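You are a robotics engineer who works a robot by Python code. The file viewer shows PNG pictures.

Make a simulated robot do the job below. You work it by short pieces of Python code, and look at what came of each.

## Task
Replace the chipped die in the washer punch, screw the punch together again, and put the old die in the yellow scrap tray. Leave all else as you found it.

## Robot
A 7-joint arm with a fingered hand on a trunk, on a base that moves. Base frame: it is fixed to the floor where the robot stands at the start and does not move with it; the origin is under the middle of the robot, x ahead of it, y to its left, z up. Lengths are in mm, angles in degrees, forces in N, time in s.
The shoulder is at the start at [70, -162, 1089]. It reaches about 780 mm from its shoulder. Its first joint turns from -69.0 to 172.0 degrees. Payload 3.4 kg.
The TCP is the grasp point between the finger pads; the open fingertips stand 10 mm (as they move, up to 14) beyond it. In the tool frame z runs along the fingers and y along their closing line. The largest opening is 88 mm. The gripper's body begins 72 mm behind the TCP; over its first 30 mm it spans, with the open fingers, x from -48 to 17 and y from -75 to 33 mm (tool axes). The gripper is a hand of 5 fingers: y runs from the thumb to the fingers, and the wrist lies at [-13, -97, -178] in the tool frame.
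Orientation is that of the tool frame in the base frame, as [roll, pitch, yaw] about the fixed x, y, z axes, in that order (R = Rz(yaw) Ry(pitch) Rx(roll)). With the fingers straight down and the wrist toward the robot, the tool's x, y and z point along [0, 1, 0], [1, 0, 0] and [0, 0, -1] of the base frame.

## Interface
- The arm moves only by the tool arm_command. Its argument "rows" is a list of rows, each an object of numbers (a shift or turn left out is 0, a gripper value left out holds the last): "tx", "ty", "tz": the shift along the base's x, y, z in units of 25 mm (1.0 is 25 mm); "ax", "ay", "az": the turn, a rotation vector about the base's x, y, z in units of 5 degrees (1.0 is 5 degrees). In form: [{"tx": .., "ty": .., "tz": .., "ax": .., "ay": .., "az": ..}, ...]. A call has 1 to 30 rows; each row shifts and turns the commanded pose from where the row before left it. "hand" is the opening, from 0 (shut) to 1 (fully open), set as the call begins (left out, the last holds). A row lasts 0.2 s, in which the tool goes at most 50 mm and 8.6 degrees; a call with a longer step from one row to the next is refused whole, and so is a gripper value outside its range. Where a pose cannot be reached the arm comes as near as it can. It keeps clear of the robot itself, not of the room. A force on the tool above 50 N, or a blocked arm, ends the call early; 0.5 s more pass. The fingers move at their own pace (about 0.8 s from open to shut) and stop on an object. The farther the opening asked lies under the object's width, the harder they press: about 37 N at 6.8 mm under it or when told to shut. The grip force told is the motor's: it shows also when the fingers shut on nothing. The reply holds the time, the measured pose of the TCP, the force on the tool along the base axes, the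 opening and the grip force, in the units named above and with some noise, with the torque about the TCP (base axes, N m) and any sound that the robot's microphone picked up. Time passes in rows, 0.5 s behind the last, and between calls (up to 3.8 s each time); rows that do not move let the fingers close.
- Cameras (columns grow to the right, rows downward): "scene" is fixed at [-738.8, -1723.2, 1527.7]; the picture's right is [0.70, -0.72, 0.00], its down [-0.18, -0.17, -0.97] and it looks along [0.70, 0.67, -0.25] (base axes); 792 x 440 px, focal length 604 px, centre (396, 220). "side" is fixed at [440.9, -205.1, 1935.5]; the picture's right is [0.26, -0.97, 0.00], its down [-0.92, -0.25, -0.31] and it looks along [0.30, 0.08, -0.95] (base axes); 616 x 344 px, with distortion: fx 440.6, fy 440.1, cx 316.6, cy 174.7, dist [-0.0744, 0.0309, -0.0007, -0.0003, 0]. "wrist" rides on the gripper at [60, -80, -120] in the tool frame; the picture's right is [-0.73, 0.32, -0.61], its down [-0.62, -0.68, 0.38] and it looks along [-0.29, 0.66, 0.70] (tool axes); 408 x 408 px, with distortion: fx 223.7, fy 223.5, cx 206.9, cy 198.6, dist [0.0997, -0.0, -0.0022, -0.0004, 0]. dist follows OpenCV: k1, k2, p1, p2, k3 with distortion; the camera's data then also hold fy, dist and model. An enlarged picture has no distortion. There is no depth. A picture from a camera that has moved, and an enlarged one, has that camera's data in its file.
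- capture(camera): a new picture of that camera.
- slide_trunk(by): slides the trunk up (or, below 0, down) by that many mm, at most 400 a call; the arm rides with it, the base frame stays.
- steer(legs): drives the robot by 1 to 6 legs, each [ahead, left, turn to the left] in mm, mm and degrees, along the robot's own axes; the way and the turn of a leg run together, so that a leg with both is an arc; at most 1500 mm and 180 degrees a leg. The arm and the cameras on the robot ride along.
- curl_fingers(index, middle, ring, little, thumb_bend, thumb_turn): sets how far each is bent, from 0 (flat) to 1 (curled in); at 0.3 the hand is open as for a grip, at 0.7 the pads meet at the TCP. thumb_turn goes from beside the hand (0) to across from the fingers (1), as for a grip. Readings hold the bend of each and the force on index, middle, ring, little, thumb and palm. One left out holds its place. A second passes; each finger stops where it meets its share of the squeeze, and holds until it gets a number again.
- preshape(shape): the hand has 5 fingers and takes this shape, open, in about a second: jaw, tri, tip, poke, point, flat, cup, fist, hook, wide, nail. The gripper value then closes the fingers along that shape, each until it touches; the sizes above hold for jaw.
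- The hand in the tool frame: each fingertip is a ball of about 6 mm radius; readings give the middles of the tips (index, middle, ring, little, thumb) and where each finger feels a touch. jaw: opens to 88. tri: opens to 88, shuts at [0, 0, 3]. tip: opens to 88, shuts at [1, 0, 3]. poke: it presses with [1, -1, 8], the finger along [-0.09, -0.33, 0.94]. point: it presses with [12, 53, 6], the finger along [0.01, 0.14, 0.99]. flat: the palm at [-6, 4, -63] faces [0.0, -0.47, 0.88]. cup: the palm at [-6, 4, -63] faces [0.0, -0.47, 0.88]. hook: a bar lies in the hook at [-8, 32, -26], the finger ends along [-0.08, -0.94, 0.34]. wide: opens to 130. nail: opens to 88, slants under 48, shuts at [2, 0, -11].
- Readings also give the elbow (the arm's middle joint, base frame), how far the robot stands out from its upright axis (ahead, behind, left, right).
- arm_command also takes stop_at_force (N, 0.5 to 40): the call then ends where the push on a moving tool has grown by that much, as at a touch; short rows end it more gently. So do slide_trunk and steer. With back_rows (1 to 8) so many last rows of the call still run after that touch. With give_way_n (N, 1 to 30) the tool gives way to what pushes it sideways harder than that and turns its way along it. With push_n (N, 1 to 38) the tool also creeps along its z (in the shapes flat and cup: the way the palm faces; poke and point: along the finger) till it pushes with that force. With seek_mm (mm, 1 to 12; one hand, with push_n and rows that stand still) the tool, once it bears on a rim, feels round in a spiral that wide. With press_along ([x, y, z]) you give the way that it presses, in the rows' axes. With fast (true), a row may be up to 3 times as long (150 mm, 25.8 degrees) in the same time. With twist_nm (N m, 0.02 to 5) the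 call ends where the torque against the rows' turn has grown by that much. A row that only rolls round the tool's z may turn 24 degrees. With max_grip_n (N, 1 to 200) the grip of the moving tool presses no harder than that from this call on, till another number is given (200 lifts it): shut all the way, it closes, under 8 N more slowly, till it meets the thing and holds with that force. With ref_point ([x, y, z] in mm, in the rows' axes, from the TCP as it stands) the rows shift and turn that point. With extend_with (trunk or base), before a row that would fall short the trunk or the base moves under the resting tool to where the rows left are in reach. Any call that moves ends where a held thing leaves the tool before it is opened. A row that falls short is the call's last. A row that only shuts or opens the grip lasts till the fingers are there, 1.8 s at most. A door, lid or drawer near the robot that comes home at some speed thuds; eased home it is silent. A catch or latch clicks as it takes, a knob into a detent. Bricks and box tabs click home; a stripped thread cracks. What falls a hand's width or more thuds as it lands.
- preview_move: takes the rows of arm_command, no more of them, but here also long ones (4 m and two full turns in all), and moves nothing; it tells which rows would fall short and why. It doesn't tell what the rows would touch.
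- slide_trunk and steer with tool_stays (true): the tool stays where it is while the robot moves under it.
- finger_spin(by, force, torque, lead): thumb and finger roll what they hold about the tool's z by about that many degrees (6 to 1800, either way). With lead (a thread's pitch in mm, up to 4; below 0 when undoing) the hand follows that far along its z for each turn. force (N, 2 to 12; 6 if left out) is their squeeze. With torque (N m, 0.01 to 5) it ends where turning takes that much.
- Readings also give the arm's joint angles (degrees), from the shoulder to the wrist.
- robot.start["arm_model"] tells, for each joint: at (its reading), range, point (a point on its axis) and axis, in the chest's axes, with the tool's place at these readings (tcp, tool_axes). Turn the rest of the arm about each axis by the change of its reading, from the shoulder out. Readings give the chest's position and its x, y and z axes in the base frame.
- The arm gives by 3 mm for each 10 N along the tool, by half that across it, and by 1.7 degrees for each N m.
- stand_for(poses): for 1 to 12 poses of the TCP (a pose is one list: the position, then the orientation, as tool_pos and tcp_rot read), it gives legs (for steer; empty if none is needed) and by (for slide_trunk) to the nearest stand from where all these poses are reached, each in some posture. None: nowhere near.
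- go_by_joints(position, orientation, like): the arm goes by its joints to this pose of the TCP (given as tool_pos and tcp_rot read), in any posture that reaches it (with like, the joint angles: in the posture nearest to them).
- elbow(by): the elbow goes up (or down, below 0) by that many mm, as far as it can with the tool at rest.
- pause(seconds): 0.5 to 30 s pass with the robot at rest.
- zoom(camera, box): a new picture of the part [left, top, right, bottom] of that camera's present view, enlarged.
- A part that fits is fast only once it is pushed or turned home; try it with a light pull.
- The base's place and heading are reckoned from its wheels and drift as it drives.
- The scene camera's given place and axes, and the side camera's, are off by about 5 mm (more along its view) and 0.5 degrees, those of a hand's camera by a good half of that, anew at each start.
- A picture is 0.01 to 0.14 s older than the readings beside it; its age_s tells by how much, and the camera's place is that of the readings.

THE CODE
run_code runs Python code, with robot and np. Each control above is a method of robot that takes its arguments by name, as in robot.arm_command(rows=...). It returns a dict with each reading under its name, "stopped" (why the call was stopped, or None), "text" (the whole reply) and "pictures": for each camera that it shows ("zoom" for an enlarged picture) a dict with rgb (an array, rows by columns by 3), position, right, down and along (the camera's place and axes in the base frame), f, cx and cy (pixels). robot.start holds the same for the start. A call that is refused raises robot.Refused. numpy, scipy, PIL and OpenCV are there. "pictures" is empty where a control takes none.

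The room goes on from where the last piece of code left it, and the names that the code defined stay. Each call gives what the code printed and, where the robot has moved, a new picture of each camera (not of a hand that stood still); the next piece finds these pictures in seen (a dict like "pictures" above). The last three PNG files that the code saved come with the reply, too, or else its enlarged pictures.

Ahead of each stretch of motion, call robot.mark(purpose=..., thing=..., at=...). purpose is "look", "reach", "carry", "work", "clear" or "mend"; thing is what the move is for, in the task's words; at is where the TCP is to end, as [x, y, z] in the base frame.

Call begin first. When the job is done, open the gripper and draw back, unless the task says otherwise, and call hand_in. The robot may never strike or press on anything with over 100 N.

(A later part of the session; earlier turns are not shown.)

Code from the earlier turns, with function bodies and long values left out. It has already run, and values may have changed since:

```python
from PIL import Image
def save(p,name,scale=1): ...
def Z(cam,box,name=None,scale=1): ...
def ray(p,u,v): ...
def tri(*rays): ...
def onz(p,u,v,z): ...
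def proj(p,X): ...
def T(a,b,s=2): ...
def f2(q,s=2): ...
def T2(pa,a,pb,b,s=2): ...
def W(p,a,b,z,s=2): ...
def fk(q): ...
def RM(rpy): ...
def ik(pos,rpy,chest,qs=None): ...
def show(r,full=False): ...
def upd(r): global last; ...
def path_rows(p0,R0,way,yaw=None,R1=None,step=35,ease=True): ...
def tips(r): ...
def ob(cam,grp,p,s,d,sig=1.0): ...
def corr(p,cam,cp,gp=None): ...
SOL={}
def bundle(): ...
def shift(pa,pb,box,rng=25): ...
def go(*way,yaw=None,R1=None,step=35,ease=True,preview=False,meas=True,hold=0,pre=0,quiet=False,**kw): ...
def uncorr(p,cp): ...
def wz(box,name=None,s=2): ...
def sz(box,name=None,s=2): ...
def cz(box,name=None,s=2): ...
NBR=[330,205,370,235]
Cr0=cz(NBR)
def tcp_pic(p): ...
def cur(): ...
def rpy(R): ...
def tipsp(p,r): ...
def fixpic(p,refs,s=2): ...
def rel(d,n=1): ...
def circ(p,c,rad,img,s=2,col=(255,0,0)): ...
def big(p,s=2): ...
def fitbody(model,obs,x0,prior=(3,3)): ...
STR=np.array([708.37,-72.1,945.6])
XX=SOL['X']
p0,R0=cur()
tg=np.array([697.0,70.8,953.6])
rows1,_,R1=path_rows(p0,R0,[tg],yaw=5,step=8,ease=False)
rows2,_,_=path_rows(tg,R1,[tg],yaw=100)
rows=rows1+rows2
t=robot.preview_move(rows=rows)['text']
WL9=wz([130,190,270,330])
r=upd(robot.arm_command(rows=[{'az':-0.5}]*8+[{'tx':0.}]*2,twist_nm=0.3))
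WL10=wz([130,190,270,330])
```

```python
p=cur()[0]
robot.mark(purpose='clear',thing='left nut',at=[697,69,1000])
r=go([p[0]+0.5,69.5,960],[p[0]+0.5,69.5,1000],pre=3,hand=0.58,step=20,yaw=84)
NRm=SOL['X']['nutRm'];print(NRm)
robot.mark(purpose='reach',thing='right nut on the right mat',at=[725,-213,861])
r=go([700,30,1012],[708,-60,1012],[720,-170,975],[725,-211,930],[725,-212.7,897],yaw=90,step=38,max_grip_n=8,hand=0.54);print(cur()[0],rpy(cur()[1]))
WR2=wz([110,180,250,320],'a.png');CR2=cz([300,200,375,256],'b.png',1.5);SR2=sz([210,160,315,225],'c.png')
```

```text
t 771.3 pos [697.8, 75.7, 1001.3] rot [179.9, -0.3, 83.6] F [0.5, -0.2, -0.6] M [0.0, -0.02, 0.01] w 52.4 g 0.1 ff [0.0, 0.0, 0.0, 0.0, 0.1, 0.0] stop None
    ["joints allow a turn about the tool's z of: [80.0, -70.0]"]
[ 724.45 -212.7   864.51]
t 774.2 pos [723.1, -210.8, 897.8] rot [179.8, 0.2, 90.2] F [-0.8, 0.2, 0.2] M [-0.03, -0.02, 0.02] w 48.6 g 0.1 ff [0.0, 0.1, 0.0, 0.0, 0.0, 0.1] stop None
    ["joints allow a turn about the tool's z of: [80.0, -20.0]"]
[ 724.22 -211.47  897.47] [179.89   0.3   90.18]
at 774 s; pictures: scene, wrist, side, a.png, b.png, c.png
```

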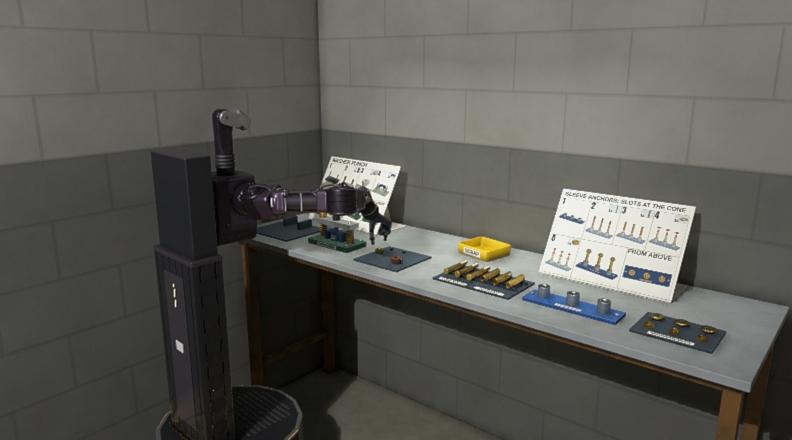

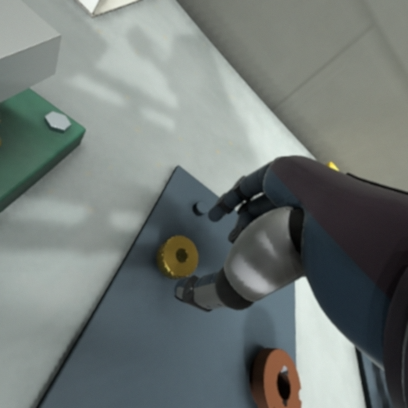

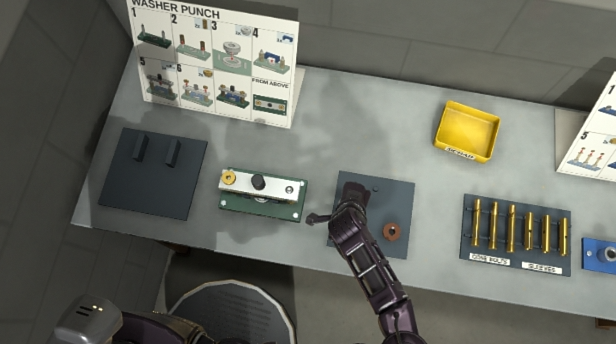

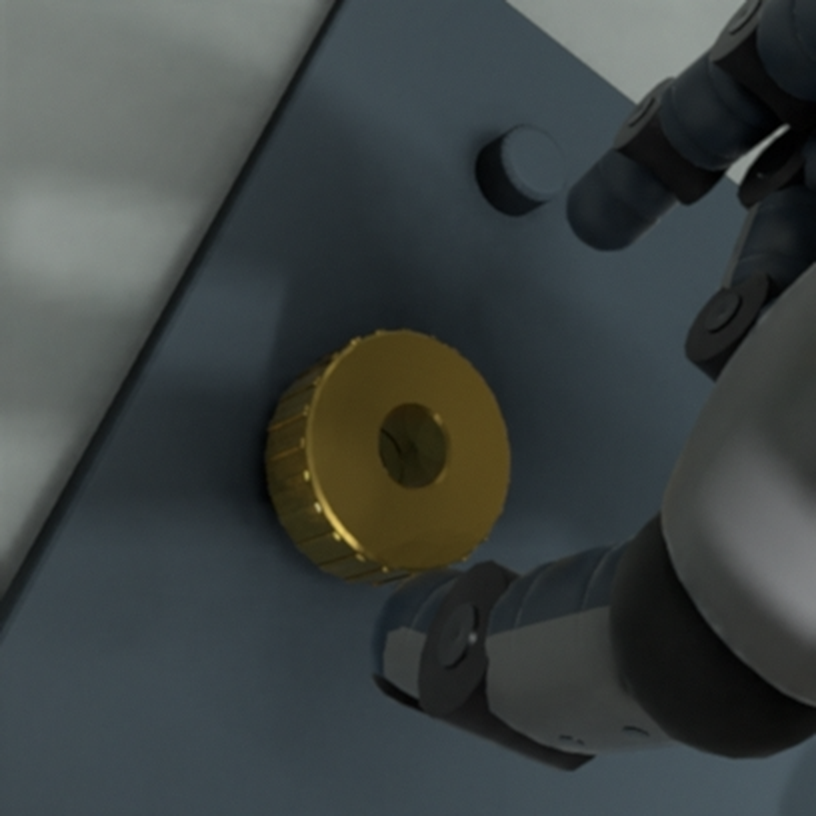

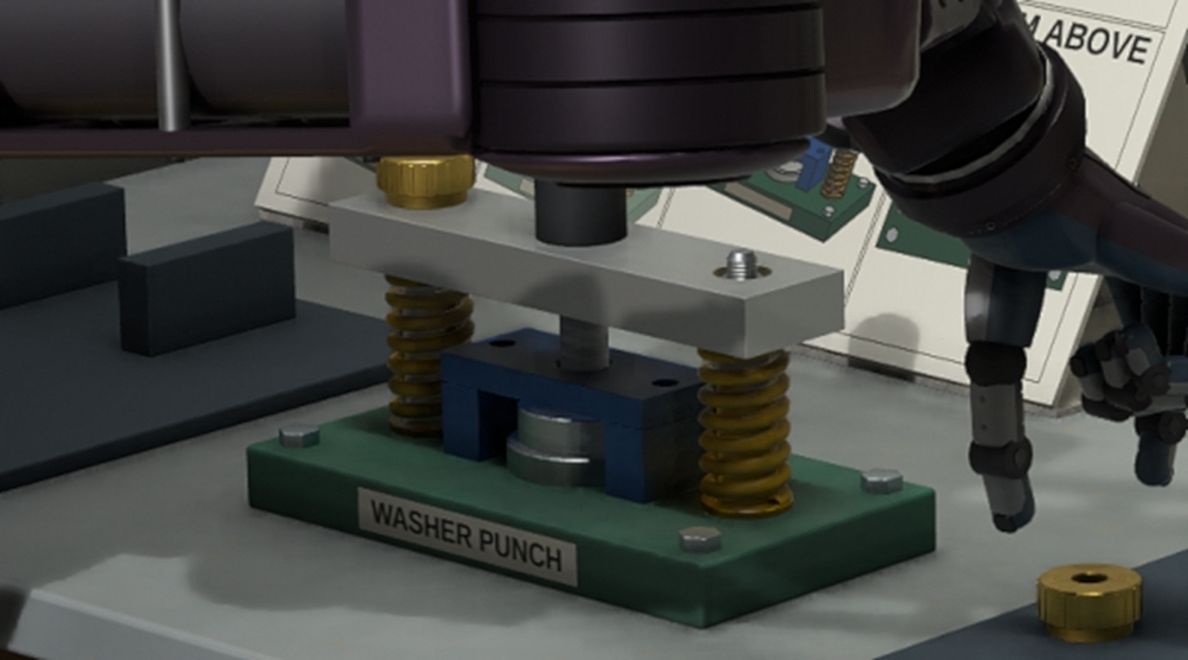

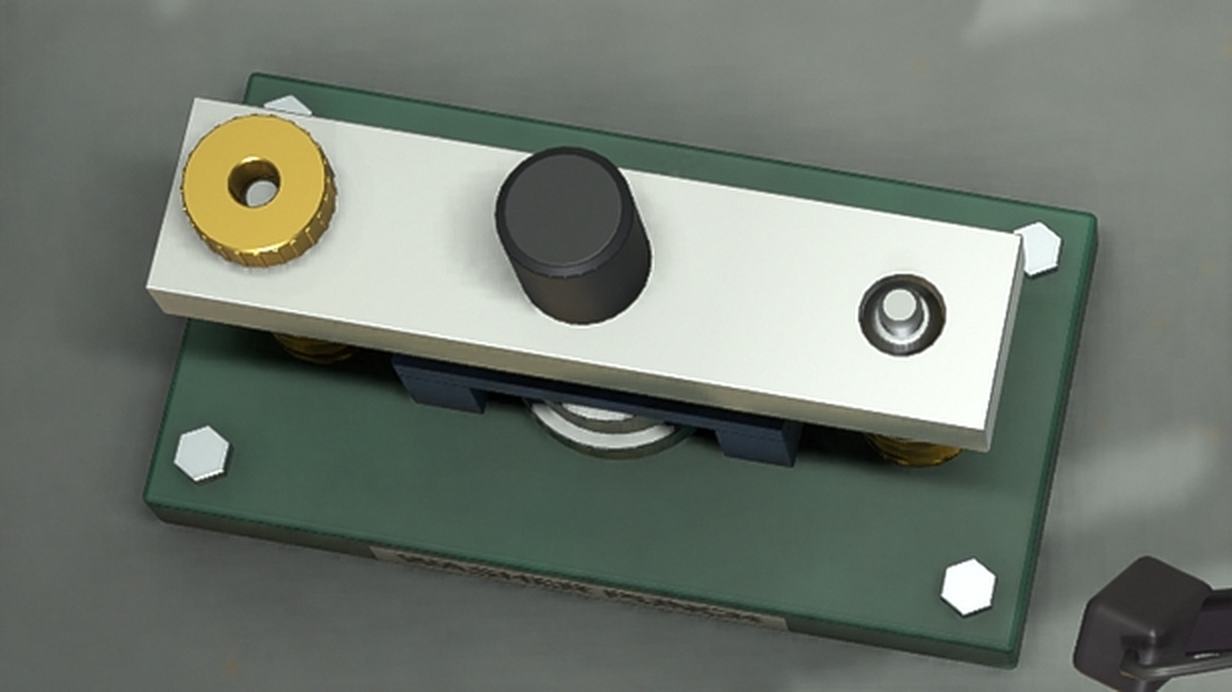

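```python
c=onz(WR2,*f2((414,445)),864.4);t0=tcp_pic(WR2['raw'])[0];print(c,t0)
c=(c+NRm)/2;tgt=np.array([c[0]+0.6,c[1],861.5])
d=tgt-t0;d[:2]*=0.65;d[2]+=0.3;print(d)
r=upd(robot.arm_command(rows=rel([d[0],d[1],-8],1)+rel([0,0,d[2]+8],3)));show(r);print(cur()[0])
t1=(cur()[0]+np.array(r['tool_pos']))/2;d=(tgt-t1)*0.6;print(d)
r=upd(robot.arm_command(rows=rel(d)+[{'tx':0.}]*6,hand=0.0,max_grip_n=8));show(r);print(r['fingertips'],cur()[0],rpy(cur()[1]))
WR3=wz([150,190,270,310],'a.png');CR3=cz([355,225,425,270],'b.png',1.5)
```

```text
[ 725.69 -213.13  864.4 ] [ 724.22 -211.47  897.47]
[  0.94  -0.94 -35.67]
t 775.4 pos [723.0, -212.4, 859.3] rot [179.8, 0.2, 90.1] F [0.9, 0.7, -0.2] M [0.03, 0.04, -0.04] w 48.6 g 0.0 ff [0.0, 0.0, 0.0, 0.0, 0.1, 0.0] stop None
    ["joints allow a turn about the tool's z of: [90.0, -20.0]"]
[ 724.33 -214.09  859.84]
[1.2  0.2  1.16]
t 777.9 pos [725.4, -211.9, 861.2] rot [179.8, 0.2, 90.1] F [0.5, 0.5, 0.4] M [-0.07, -0.03, 0.01] w 25.9 g 7.8 ff [7.7, 0.0, 0.0, 0.0, 7.7, 0.0] stop None
    ['mean force: [-0.06, -0.03, 0.05]', 'touch: [[-0.2, 13.6, 3.3], -, -, -, [-0.6, -16.9, 1.7]]', "joints allow a turn about the tool's z of: [90.0, -20.0]"]
[[0.1, 18.3, 2.3], [-6.6, -1.8, -48.8], [-21.9, -5.6, -53.8], [-31.3, -5.6, -58.8], [-0.2, -20.7, 1.9]] [ 725.96 -212.84  860.76] [179.74   0.19  90.12]
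at 778 s; pictures: scene, wrist, side, a.png, b.png
```

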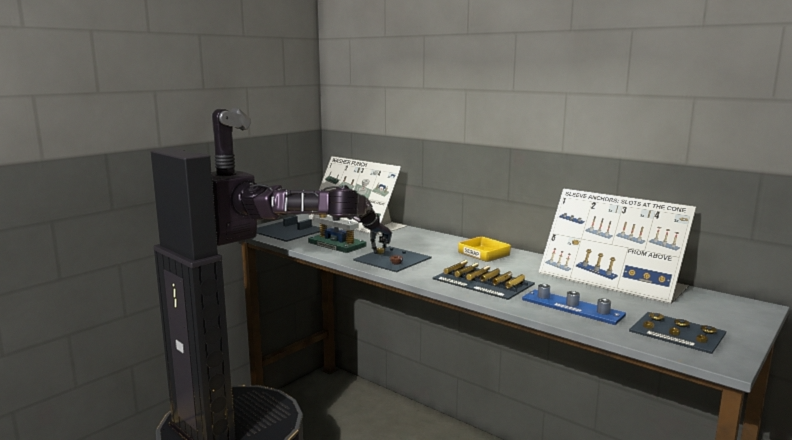

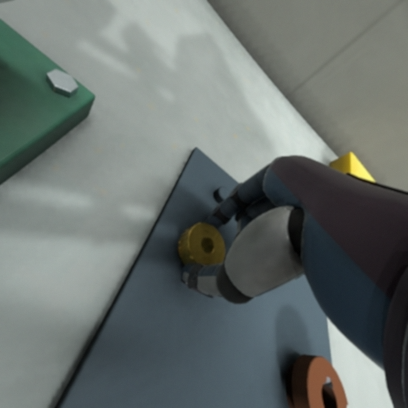

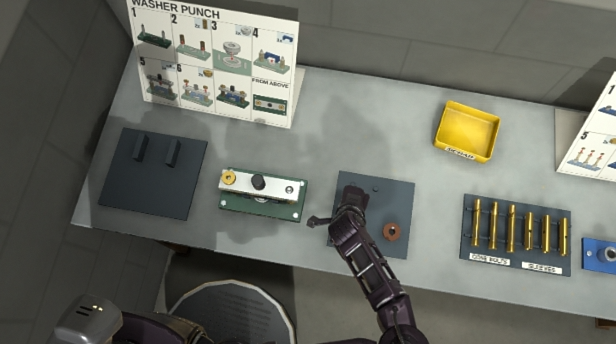

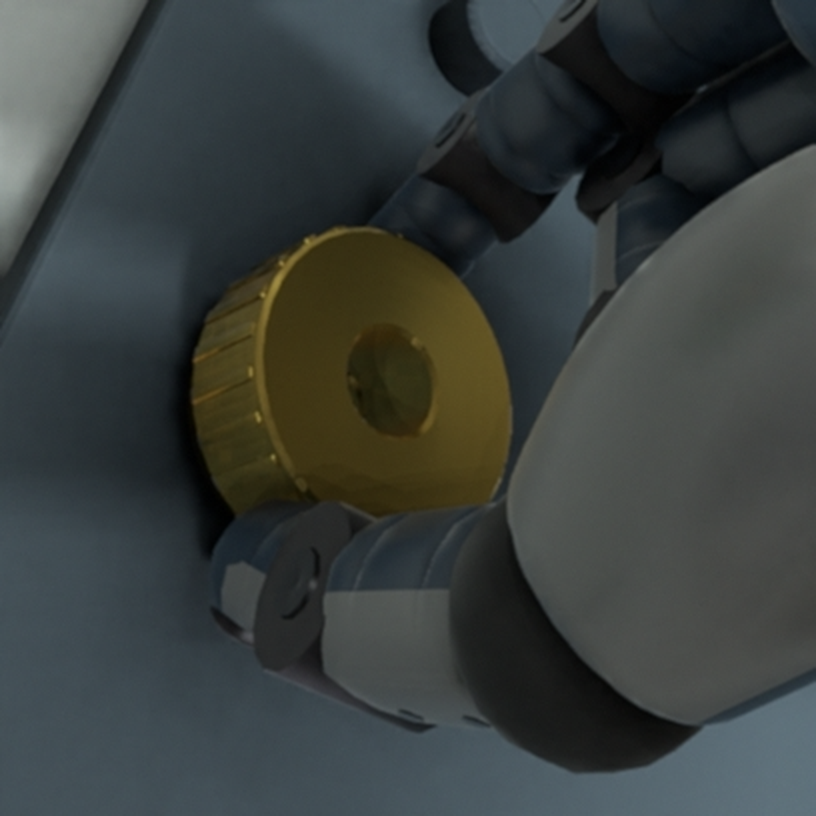

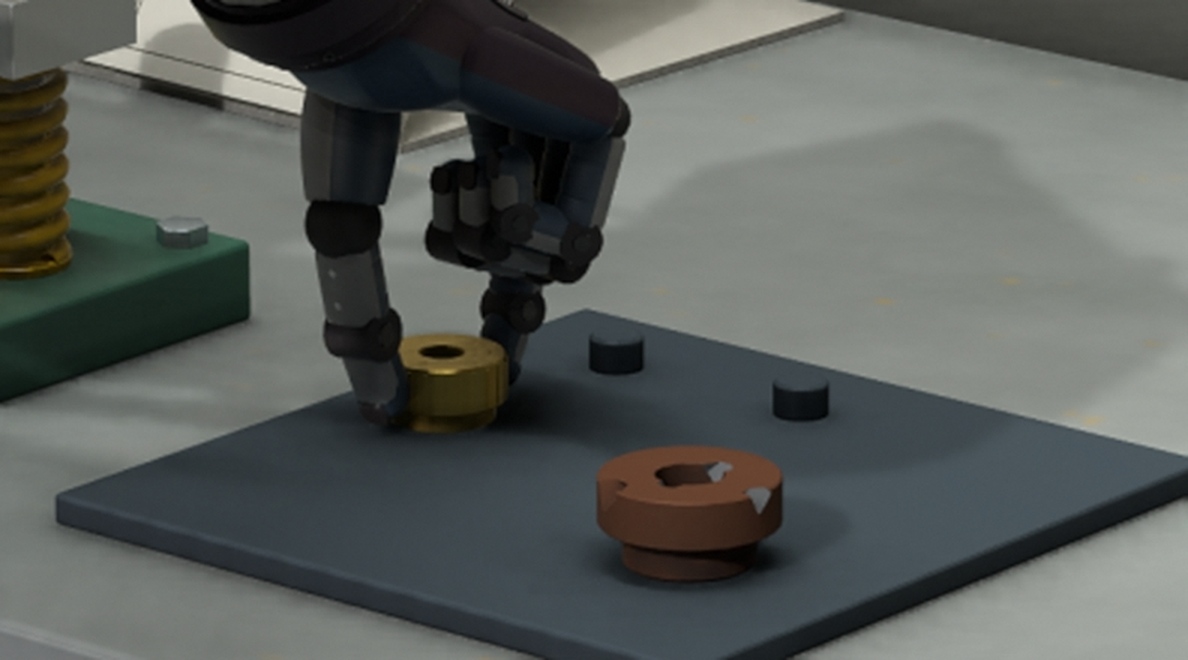

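```python
robot.mark(purpose='carry',thing='right nut onto the right stud',at=[709,-72,959])
p=cur()[0]
way=([p[0],p[1],895],[722,-190,950],[713,-115,986],[709,-74,984],[709,-72,964.5])
rows=path_rows(*cur(),way,100,step=26)[0]+[{'tx':0.}]*2
r=upd(robot.arm_command(rows=rows));show(r);print(r['fingertips'],cur()[0],rpy(cur()[1]))
WR4=wz([100,190,270,360],'a.png');CR4=cz([330,205,370,231],'b.png',2)
```

```text
t 780.9 pos [709.1, -71.9, 966.3] rot [-179.4, -0.1, 100.1] F [-0.1, 0.3, -0.5] M [-0.02, 0.02, -0.02] w 26.0 g 8.0 ff [7.7, 0.0, 0.0, 0.0, 7.7, 0.0] stop None
    ['mean force: [-0.17, -0.04, -1.27]', 'touch: [[0.3, 14.1, 3.3], -, -, -, [-0.4, -16.5, 1.3]]', "joints allow a turn about the tool's z of: [100.0, -30.0]"]
[[0.1, 18.3, 2.3], [-6.8, -0.7, -48.7], [-20.4, -3.8, -55.3], [-30.9, -4.0, -58.7], [-0.2, -20.7, 1.9]] [709.74 -73.42 965.03] [-179.49    0.04  100.09]
at 781 s; pictures: scene, wrist, side, a.png, b.png
```

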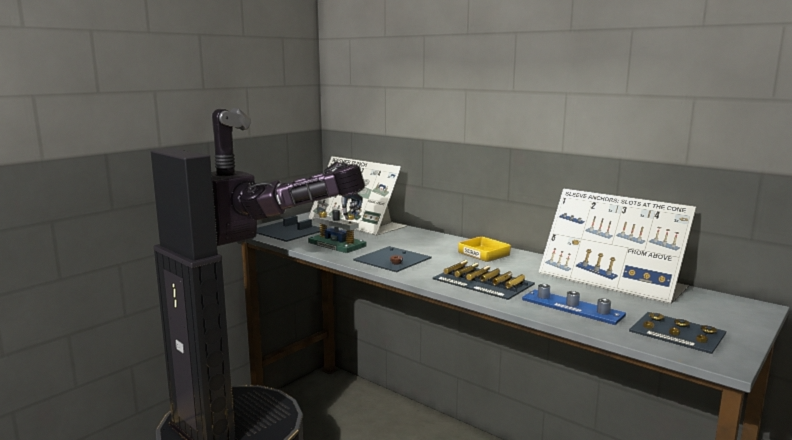

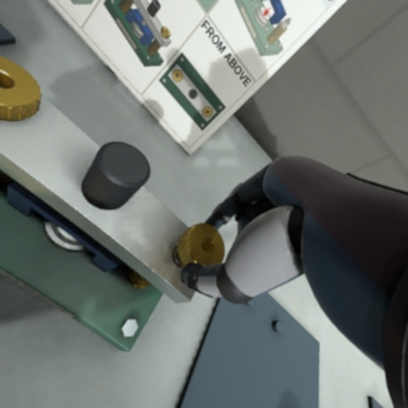

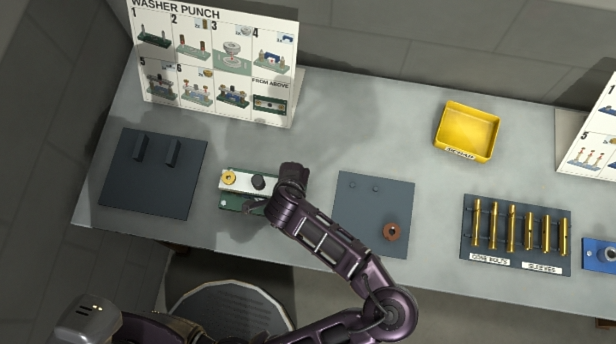

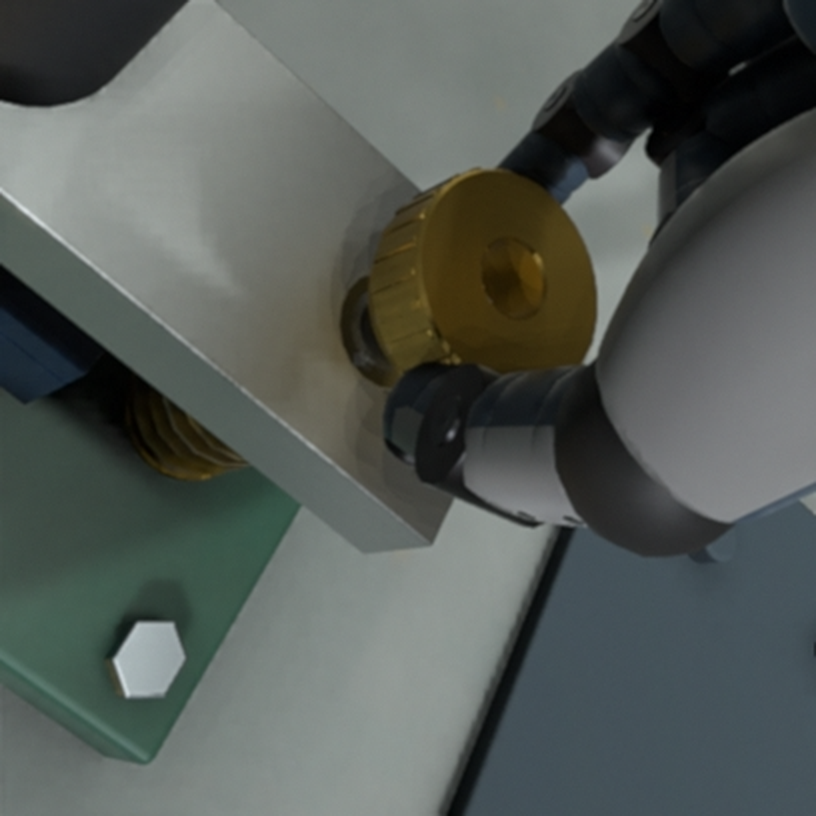

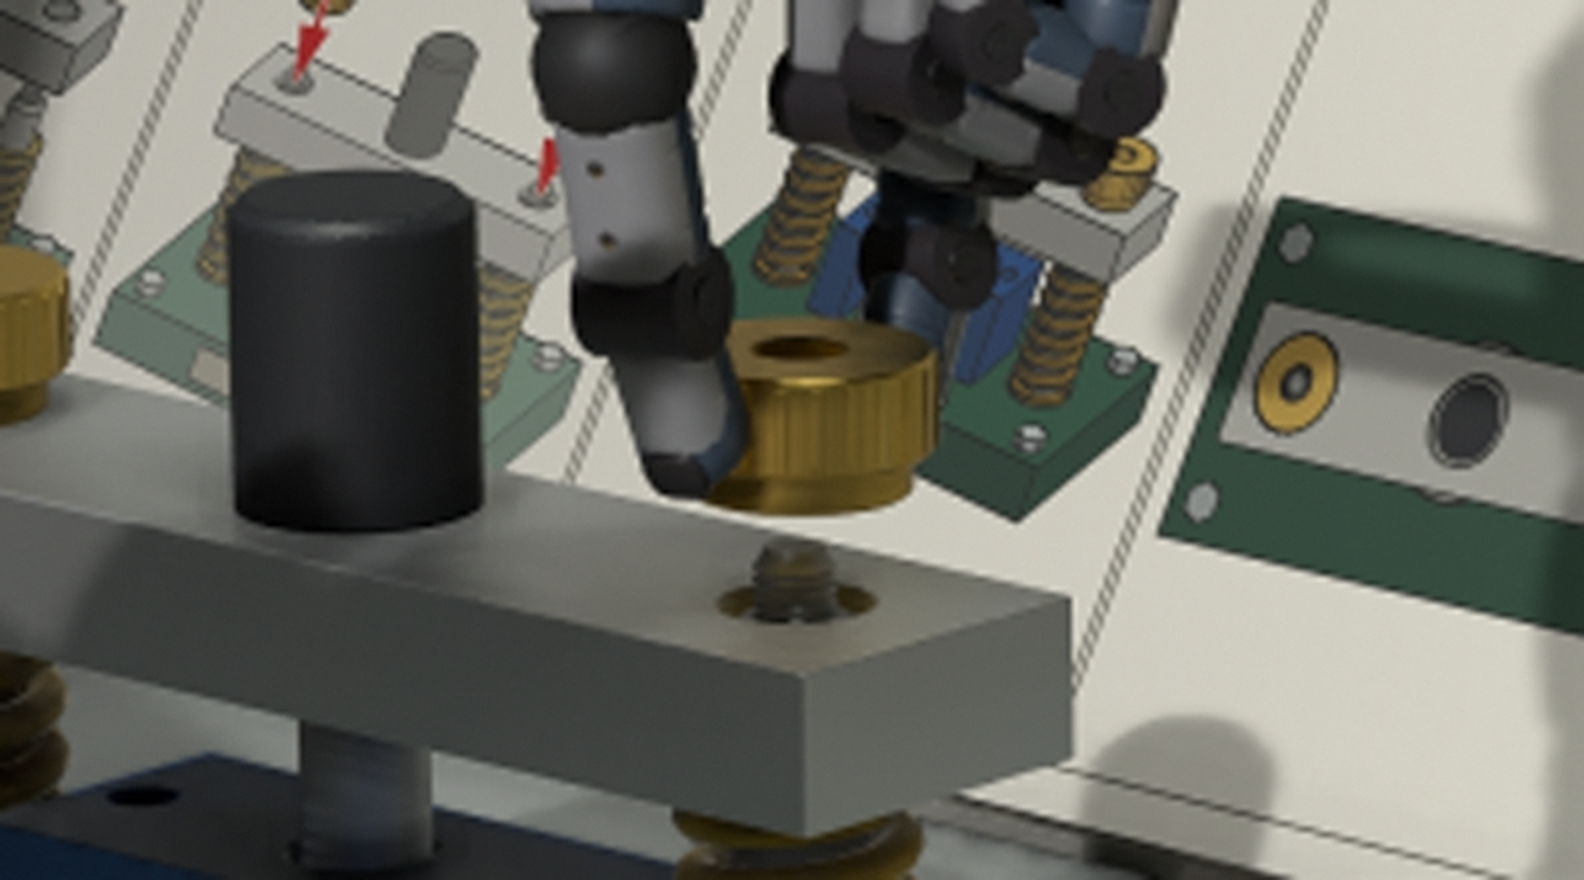

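```python
q=fixpic(WR4,[(XX['boltFR'],(149,658)),(XX['plateFRtop'],(432,544)),(XX['plateFRbot'],(365,553))])
N,e=tri(ray(q,*f2((514,278))),ray(CR4,*f2((800,347))));off=N-STR;print(N,e,off)
print((proj(CR4,STR)+.5)*2-.5)
if np.linalg.norm(off[:2])<3:
    d=-off[:2]*0.65
    r=upd(robot.arm_command(rows=rel([d[0],d[1],-2],2)+rel([0,0,-10.5],7),stop_at_force=3));show(r);print(r['fingertips'],cur()[0],rpy(cur()[1]))
    WR5=wz([100,190,270,360],'a.png');CR5=cz([330,205,370,231],'b.png',2)
```

```text
pic shift [ 0.24  0.58 -0.14]
[709.15 -73.01 969.01] [np.float64(0.4393639480810719), np.float64(0.4393639480811971)] [ 0.78 -0.91 23.41]
[792.26 544.35]
t 783.2 pos [707.6, -72.6, 959.1] rot [-179.4, -0.1, 100.1] F [0.0, -1.0, 0.1] M [-0.02, -0.02, 0.0] w 26.8 g 7.8 ff [7.9, 0.1, 0.0, 0.0, 7.9, 0.0] stop stopped in row 9: the force on the tool changed by as much as was asked; the commanded pose now lies on the row's line, as far along as the tool got
    ['touch: [[0.2, 14.3, 2.7], -, -, -, [1.3, -16.6, 2.2]]', "joints allow a turn about the tool's z of: [100.0, -30.0]", "stopped in row 9: the force on the tool changed by as much as was asked; the commanded pose now lies on the row's line, as far along as the tool got"]
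[[0.1, 18.3, 2.3], [-6.8, -0.7, -48.7], [-21.9, -3.8, -55.7], [-30.9, -4.0, -58.7], [0.4, -20.9, 1.9]] [708.9  -71.9  958.68] [-179.45   -0.05  100.2 ]
at 783 s; pictures: scene, wrist, side, a.png, b.png
```

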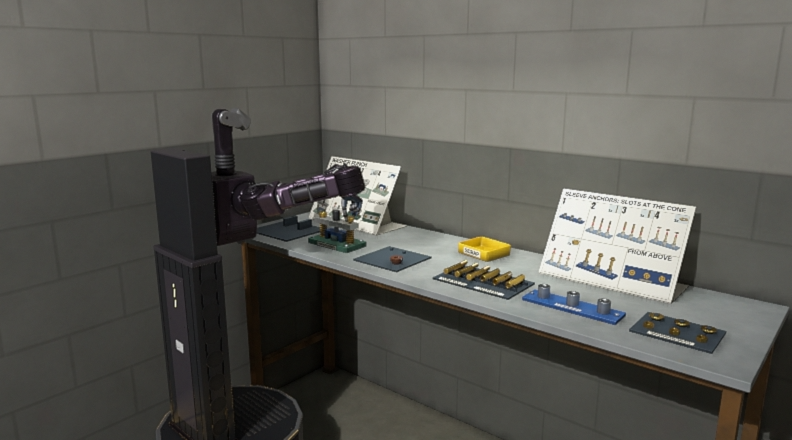

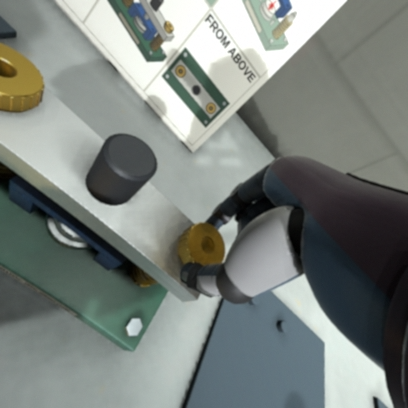

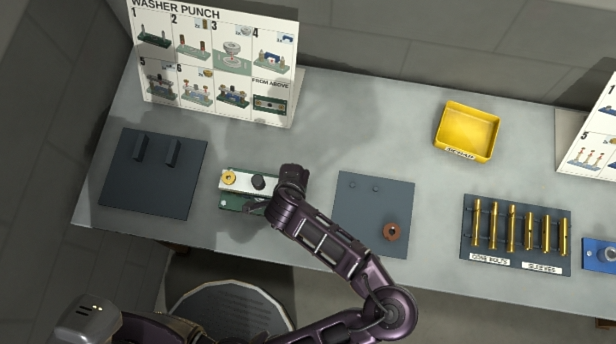

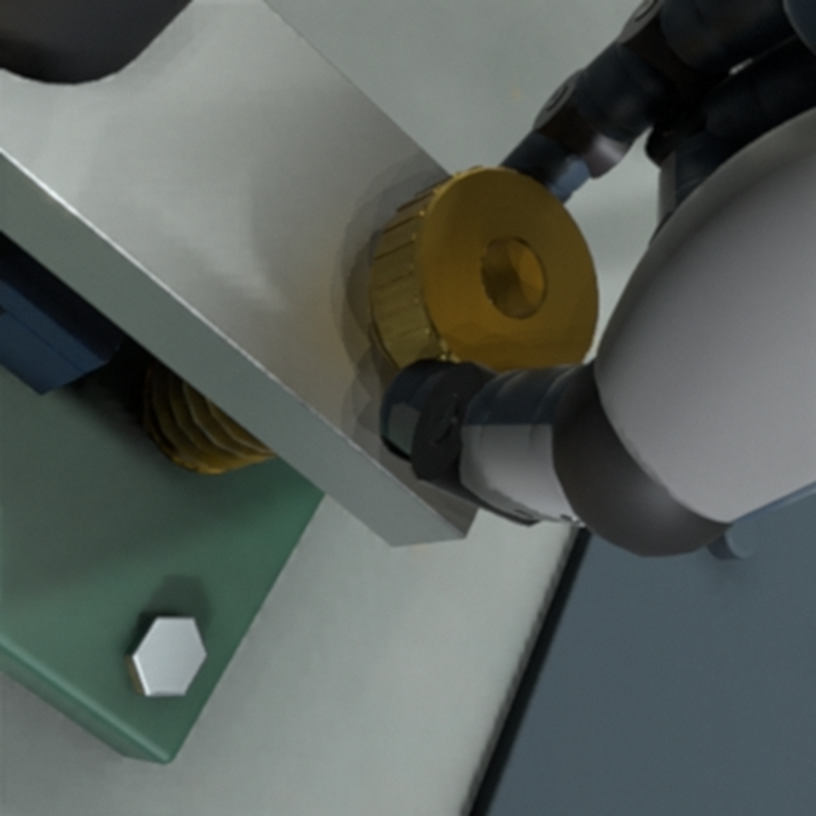

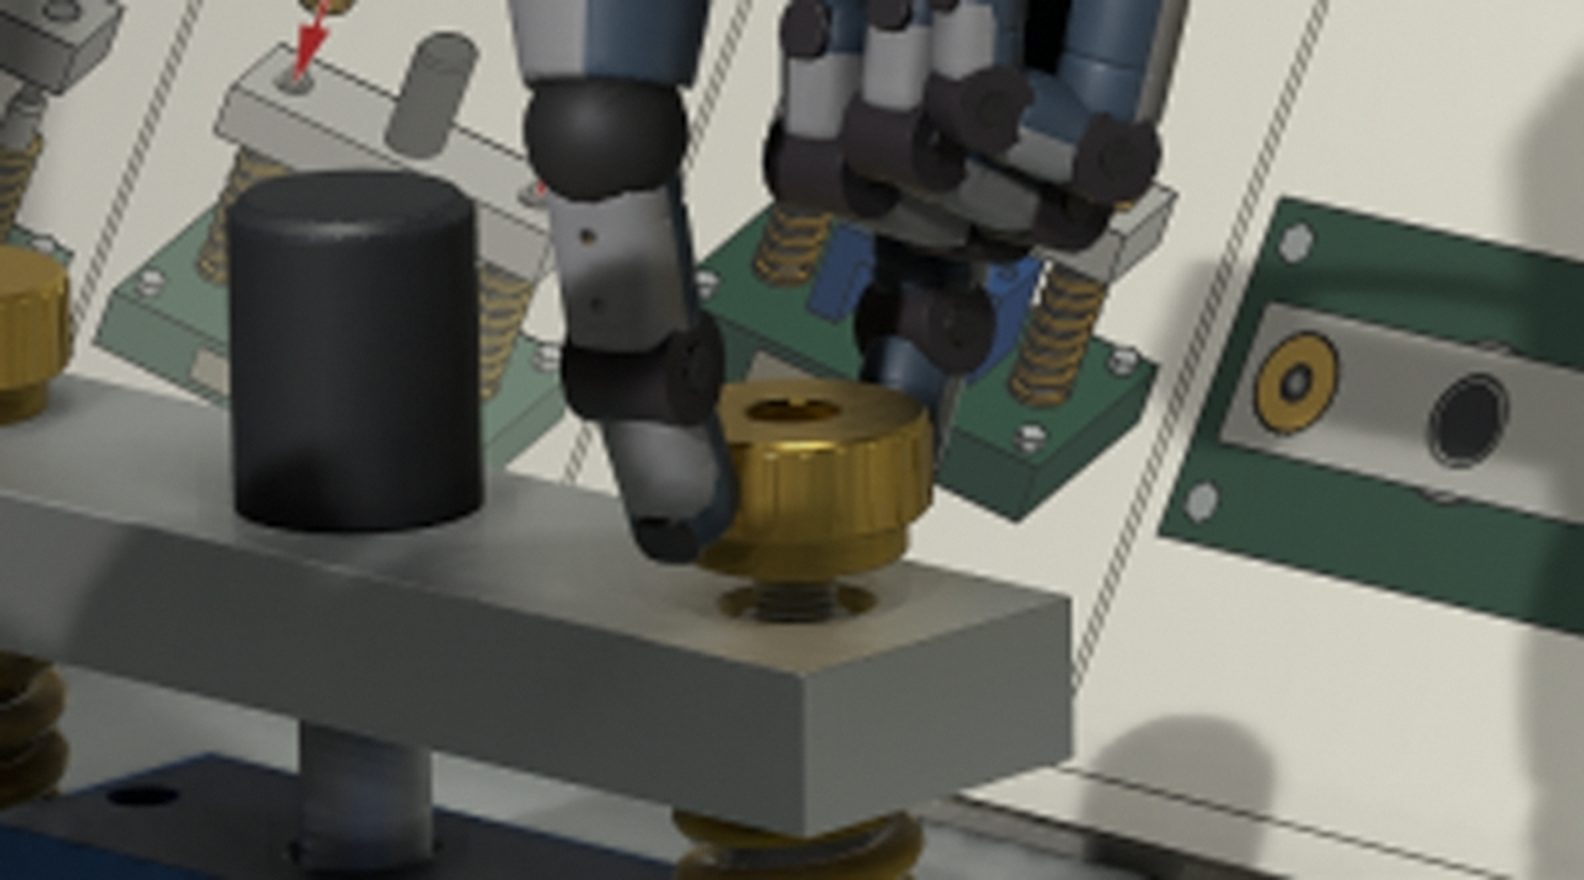

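```python
robot.mark(purpose='work',thing='right nut, screwed down',at=[709,-72,953])
r=upd(robot.finger_spin(by=1080,force=7,torque=0.1,lead=1.7));show(r);print(r['fingertips'],cur()[0])
WR6=wz([100,190,270,360],'a.png');CR6=cz(NBR)
a=np.hstack([Cr0['rgb'][140:340,270:520],CR6['rgb'][140:340,270:520]])
Image.fromarray(a.astype('uint8')).resize((1500,600),Image.LANCZOS).save('b.png')
```

```text
t 838.6 pos [708.2, -71.2, 954.0] rot [-179.4, -0.2, 99.5] F [-0.4, -0.6, 0.7] M [0.01, -0.02, 0.0] w 30.3 g 0.0 ff [0.0, 0.0, 0.1, 0.1, 0.1, 0.1] stop None
    ['fingers rolled: 1080.0', 'strokes: 28']
[[7.8, 21.4, 3.4], [-7.8, -1.7, -42.8], [-20.8, -3.8, -48.6], [-31.0, -5.2, -54.7], [-6.9, -23.1, 3.0]] [708.43 -72.08 953.07]
at 839 s; pictures: scene, wrist, side, a.png, b.png
```

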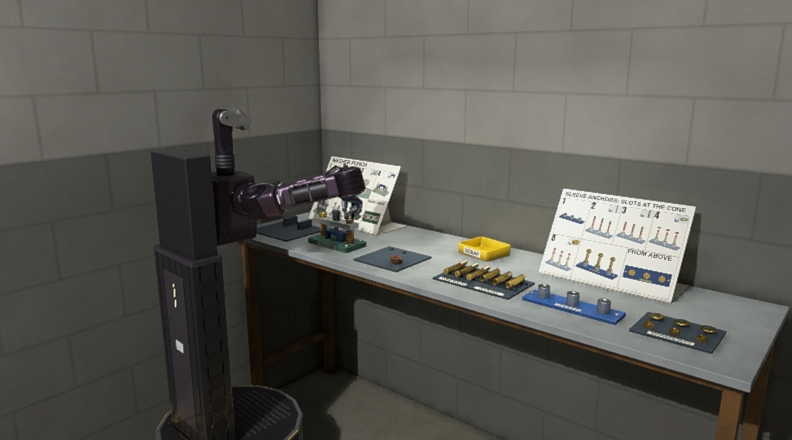

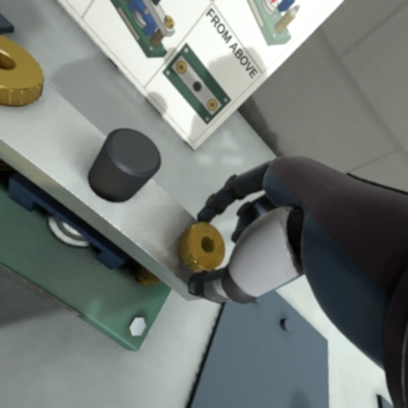

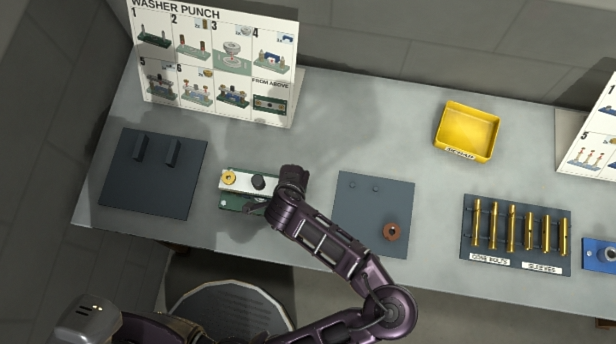

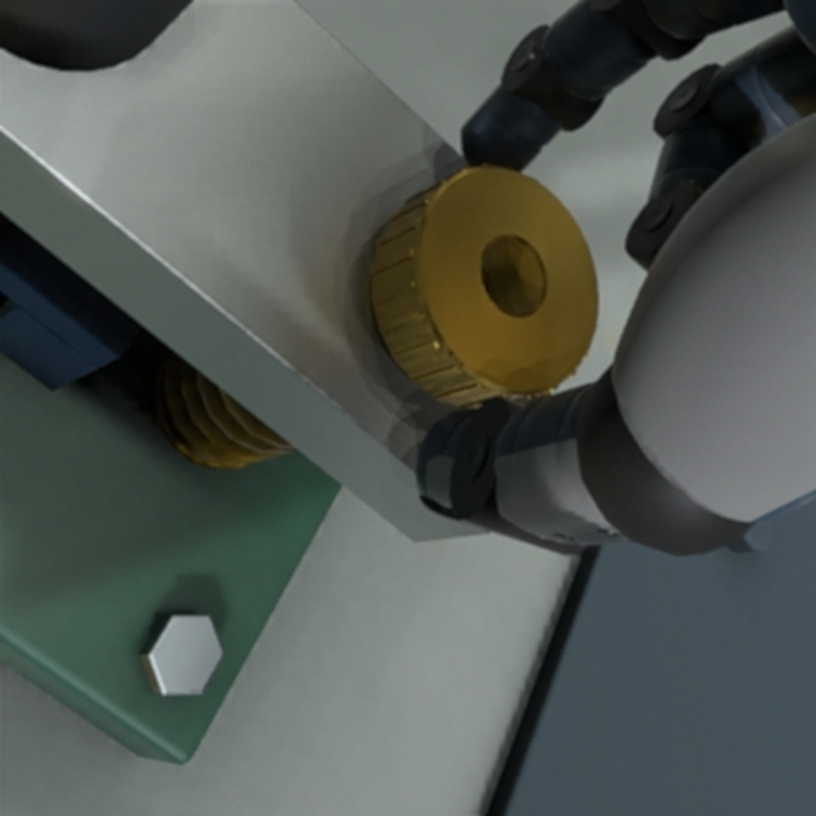

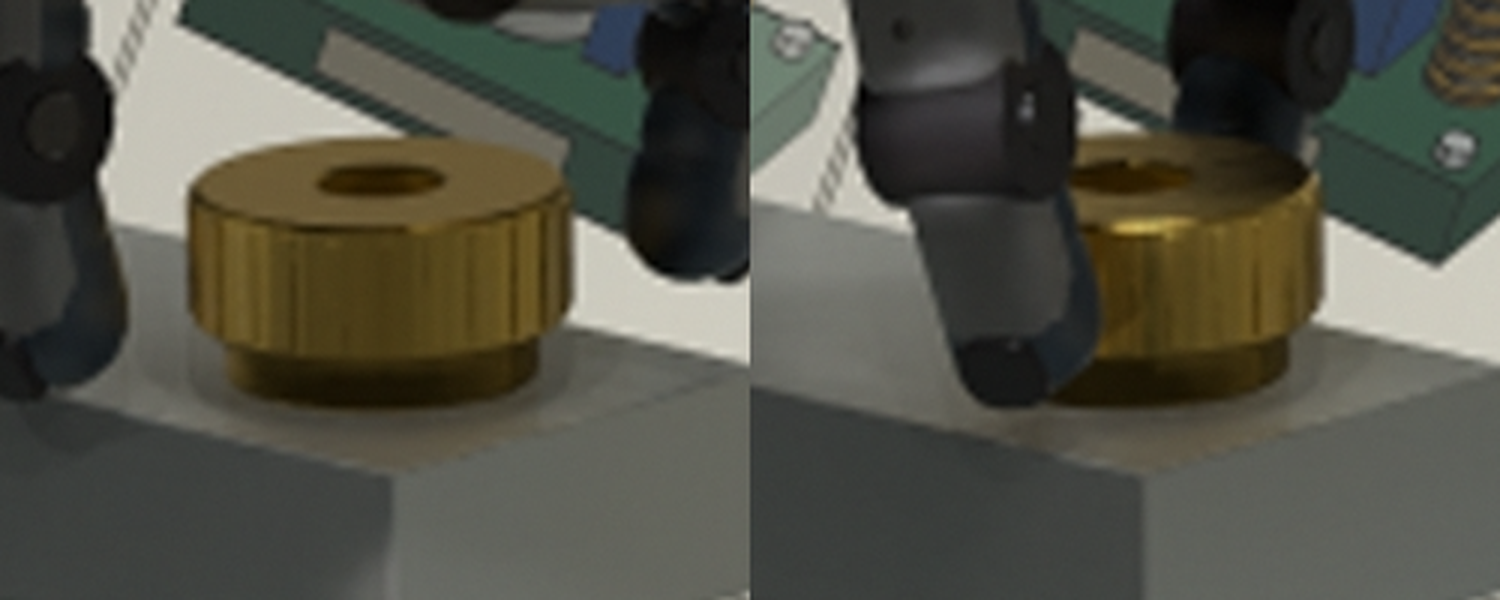

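```python
r=upd(robot.finger_spin(by=120,force=7,torque=0.1,lead=1.0));show(r);print(r['fingertips'],cur()[0])
WR7=wz([100,190,270,360],'a.png');CR7=cz(NBR)
a=np.hstack([Cr0['rgb'][140:340,270:520],CR7['rgb'][140:340,270:520]])
Image.fromarray(a.astype('uint8')).resize((1500,600),Image.LANCZOS).save('b.png')
```

```text
t 847.9 pos [708.1, -71.0, 953.6] rot [-179.4, -0.2, 99.5] F [0.0, -0.2, 0.5] M [0.01, -0.02, -0.02] w 35.1 g 0.0 ff [0.0, 0.0, 0.0, 0.0, 0.0, 0.1] stop the twist at the wrist rose to the torque asked for
    ['mean force: [-1.91, -0.65, 0.02]', 'fingers rolled: 101.0', 'strokes: 3', 'stopped: the twist at the wrist rose to the torque asked for']
[[3.0, 24.2, 3.0], [-7.8, -1.7, -42.8], [-21.2, -4.7, -48.9], [-31.1, -5.8, -53.8], [-4.7, -24.2, 3.3]] [708.36 -71.86 952.68]
at 848 s; pictures: scene, wrist, side, a.png, b.png
```

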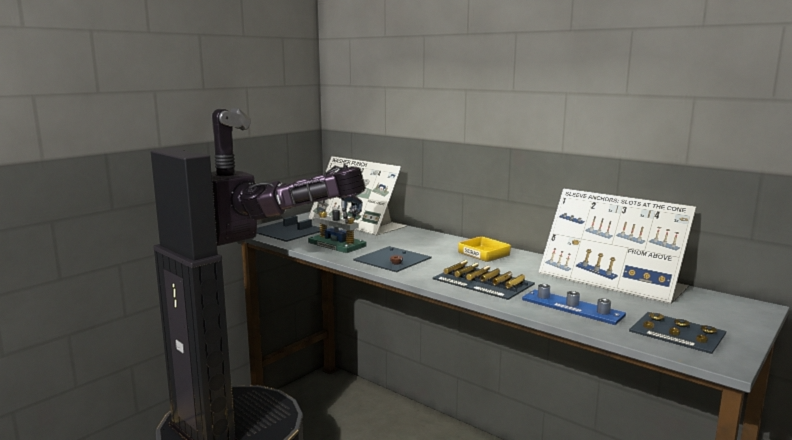

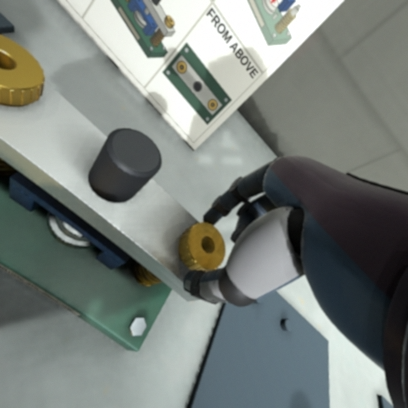

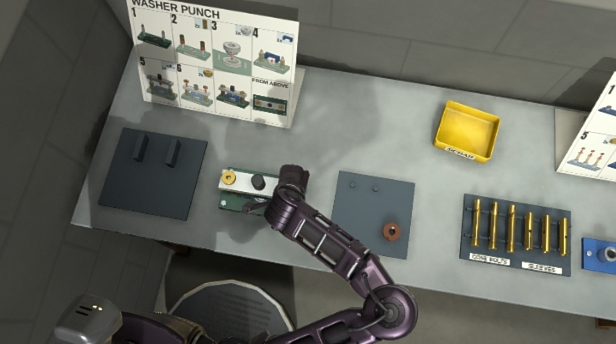

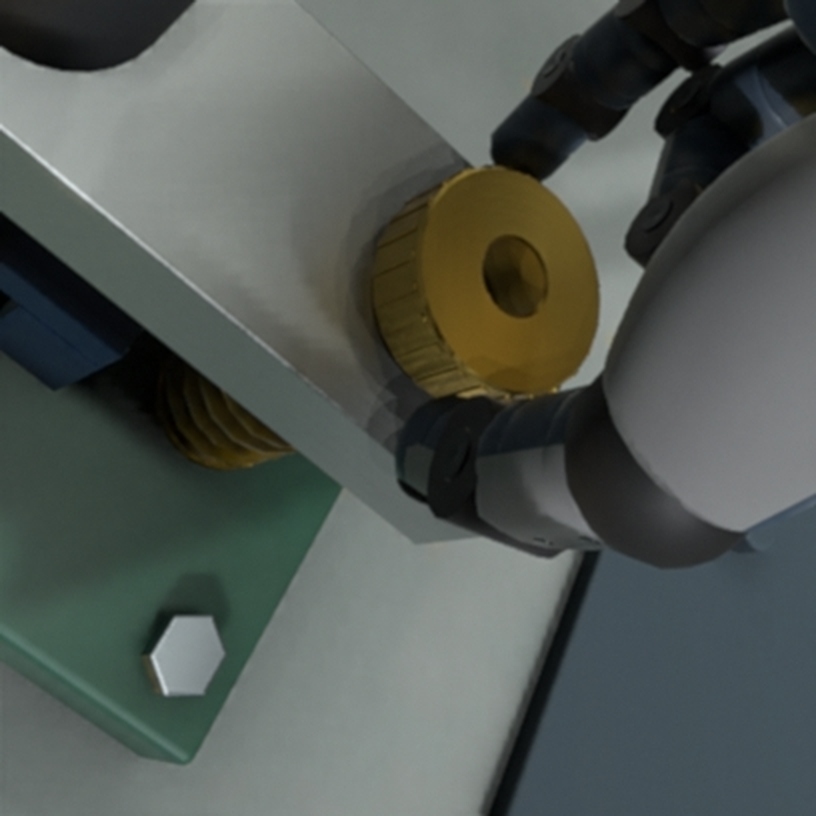

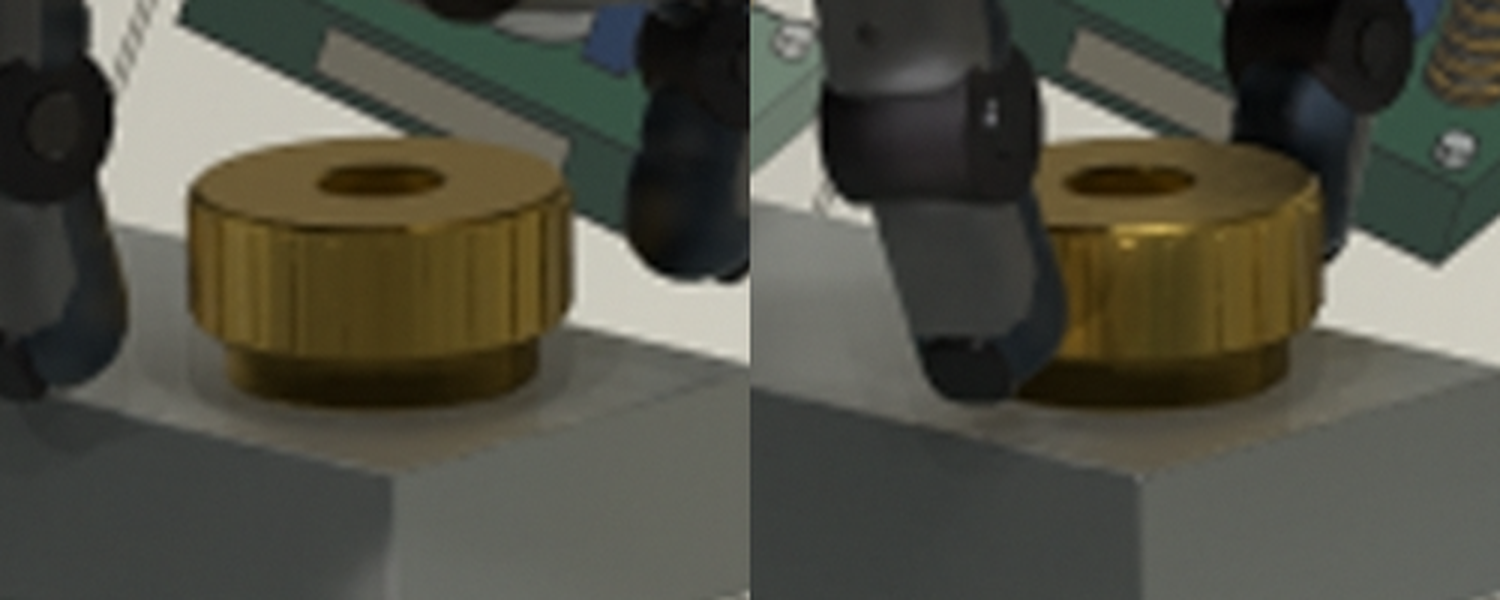

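```python
r=upd(robot.arm_command(rows=[{'tx':0.}]*7,hand=0.0,max_grip_n=20));show(r);print(r['fingertips'],cur()[0])
WR8=wz([130,190,270,330])
r=upd(robot.arm_command(rows=[{'az':-0.5}]*10+[{'tx':0.}]*2,twist_nm=0.3));show(r);print(r['fingertips'],cur()[0],rpy(cur()[1]))
WR9=wz([130,190,270,330])
Image.fromarray(np.hstack([big(WR8),big(WR9)])).save('a.png')
```

```text
t 849.8 pos [707.0, -72.4, 954.0] rot [-179.4, -0.1, 99.5] F [-1.5, -2.8, 0.1] M [0.0, 0.0, -0.03] w 24.9 g 20.3 ff [16.6, 0.1, 0.0, 0.0, 18.9, 0.0] stop None
    ['mean force: [-0.92, -1.26, 0.02]', 'touch: [[1.6, 14.5, 3.0], -, -, -, [-0.2, -15.3, 1.7]]', "joints allow a turn about the tool's z of: [100.0, -30.0]"]
[[2.6, 18.9, 3.7], [-7.1, -2.9, -49.0], [-20.6, -6.5, -53.7], [-31.2, -5.8, -59.2], [-0.2, -18.7, 2.3]] [707.53 -73.16 952.81]
t 853.5 pos [715.1, -69.3, 952.3] rot [-180.0, -0.2, 75.1] F [17.5, 4.5, -0.6] M [0.04, -0.04, 0.13] w 14.6 g 19.7 ff [21.8, 0.0, 0.1, 0.1, 0.0, 0.0] stop None
    ['mean force: [17.34, 4.71, -0.29]', 'touch: [[0.9, 8.9, 0.9], -, -, -, -]', "joints allow a turn about the tool's z of: [80.0, -60.0]"]
[[1.5, 11.1, 2.1], [-7.0, -2.1, -49.1], [-20.9, -3.9, -55.4], [-31.2, -4.1, -58.9], [8.2, 10.6, -6.9]] [714.75 -69.77 952.5 ] [179.93  -0.18  75.05]
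at 854 s; pictures: scene, wrist, side, a.png
```

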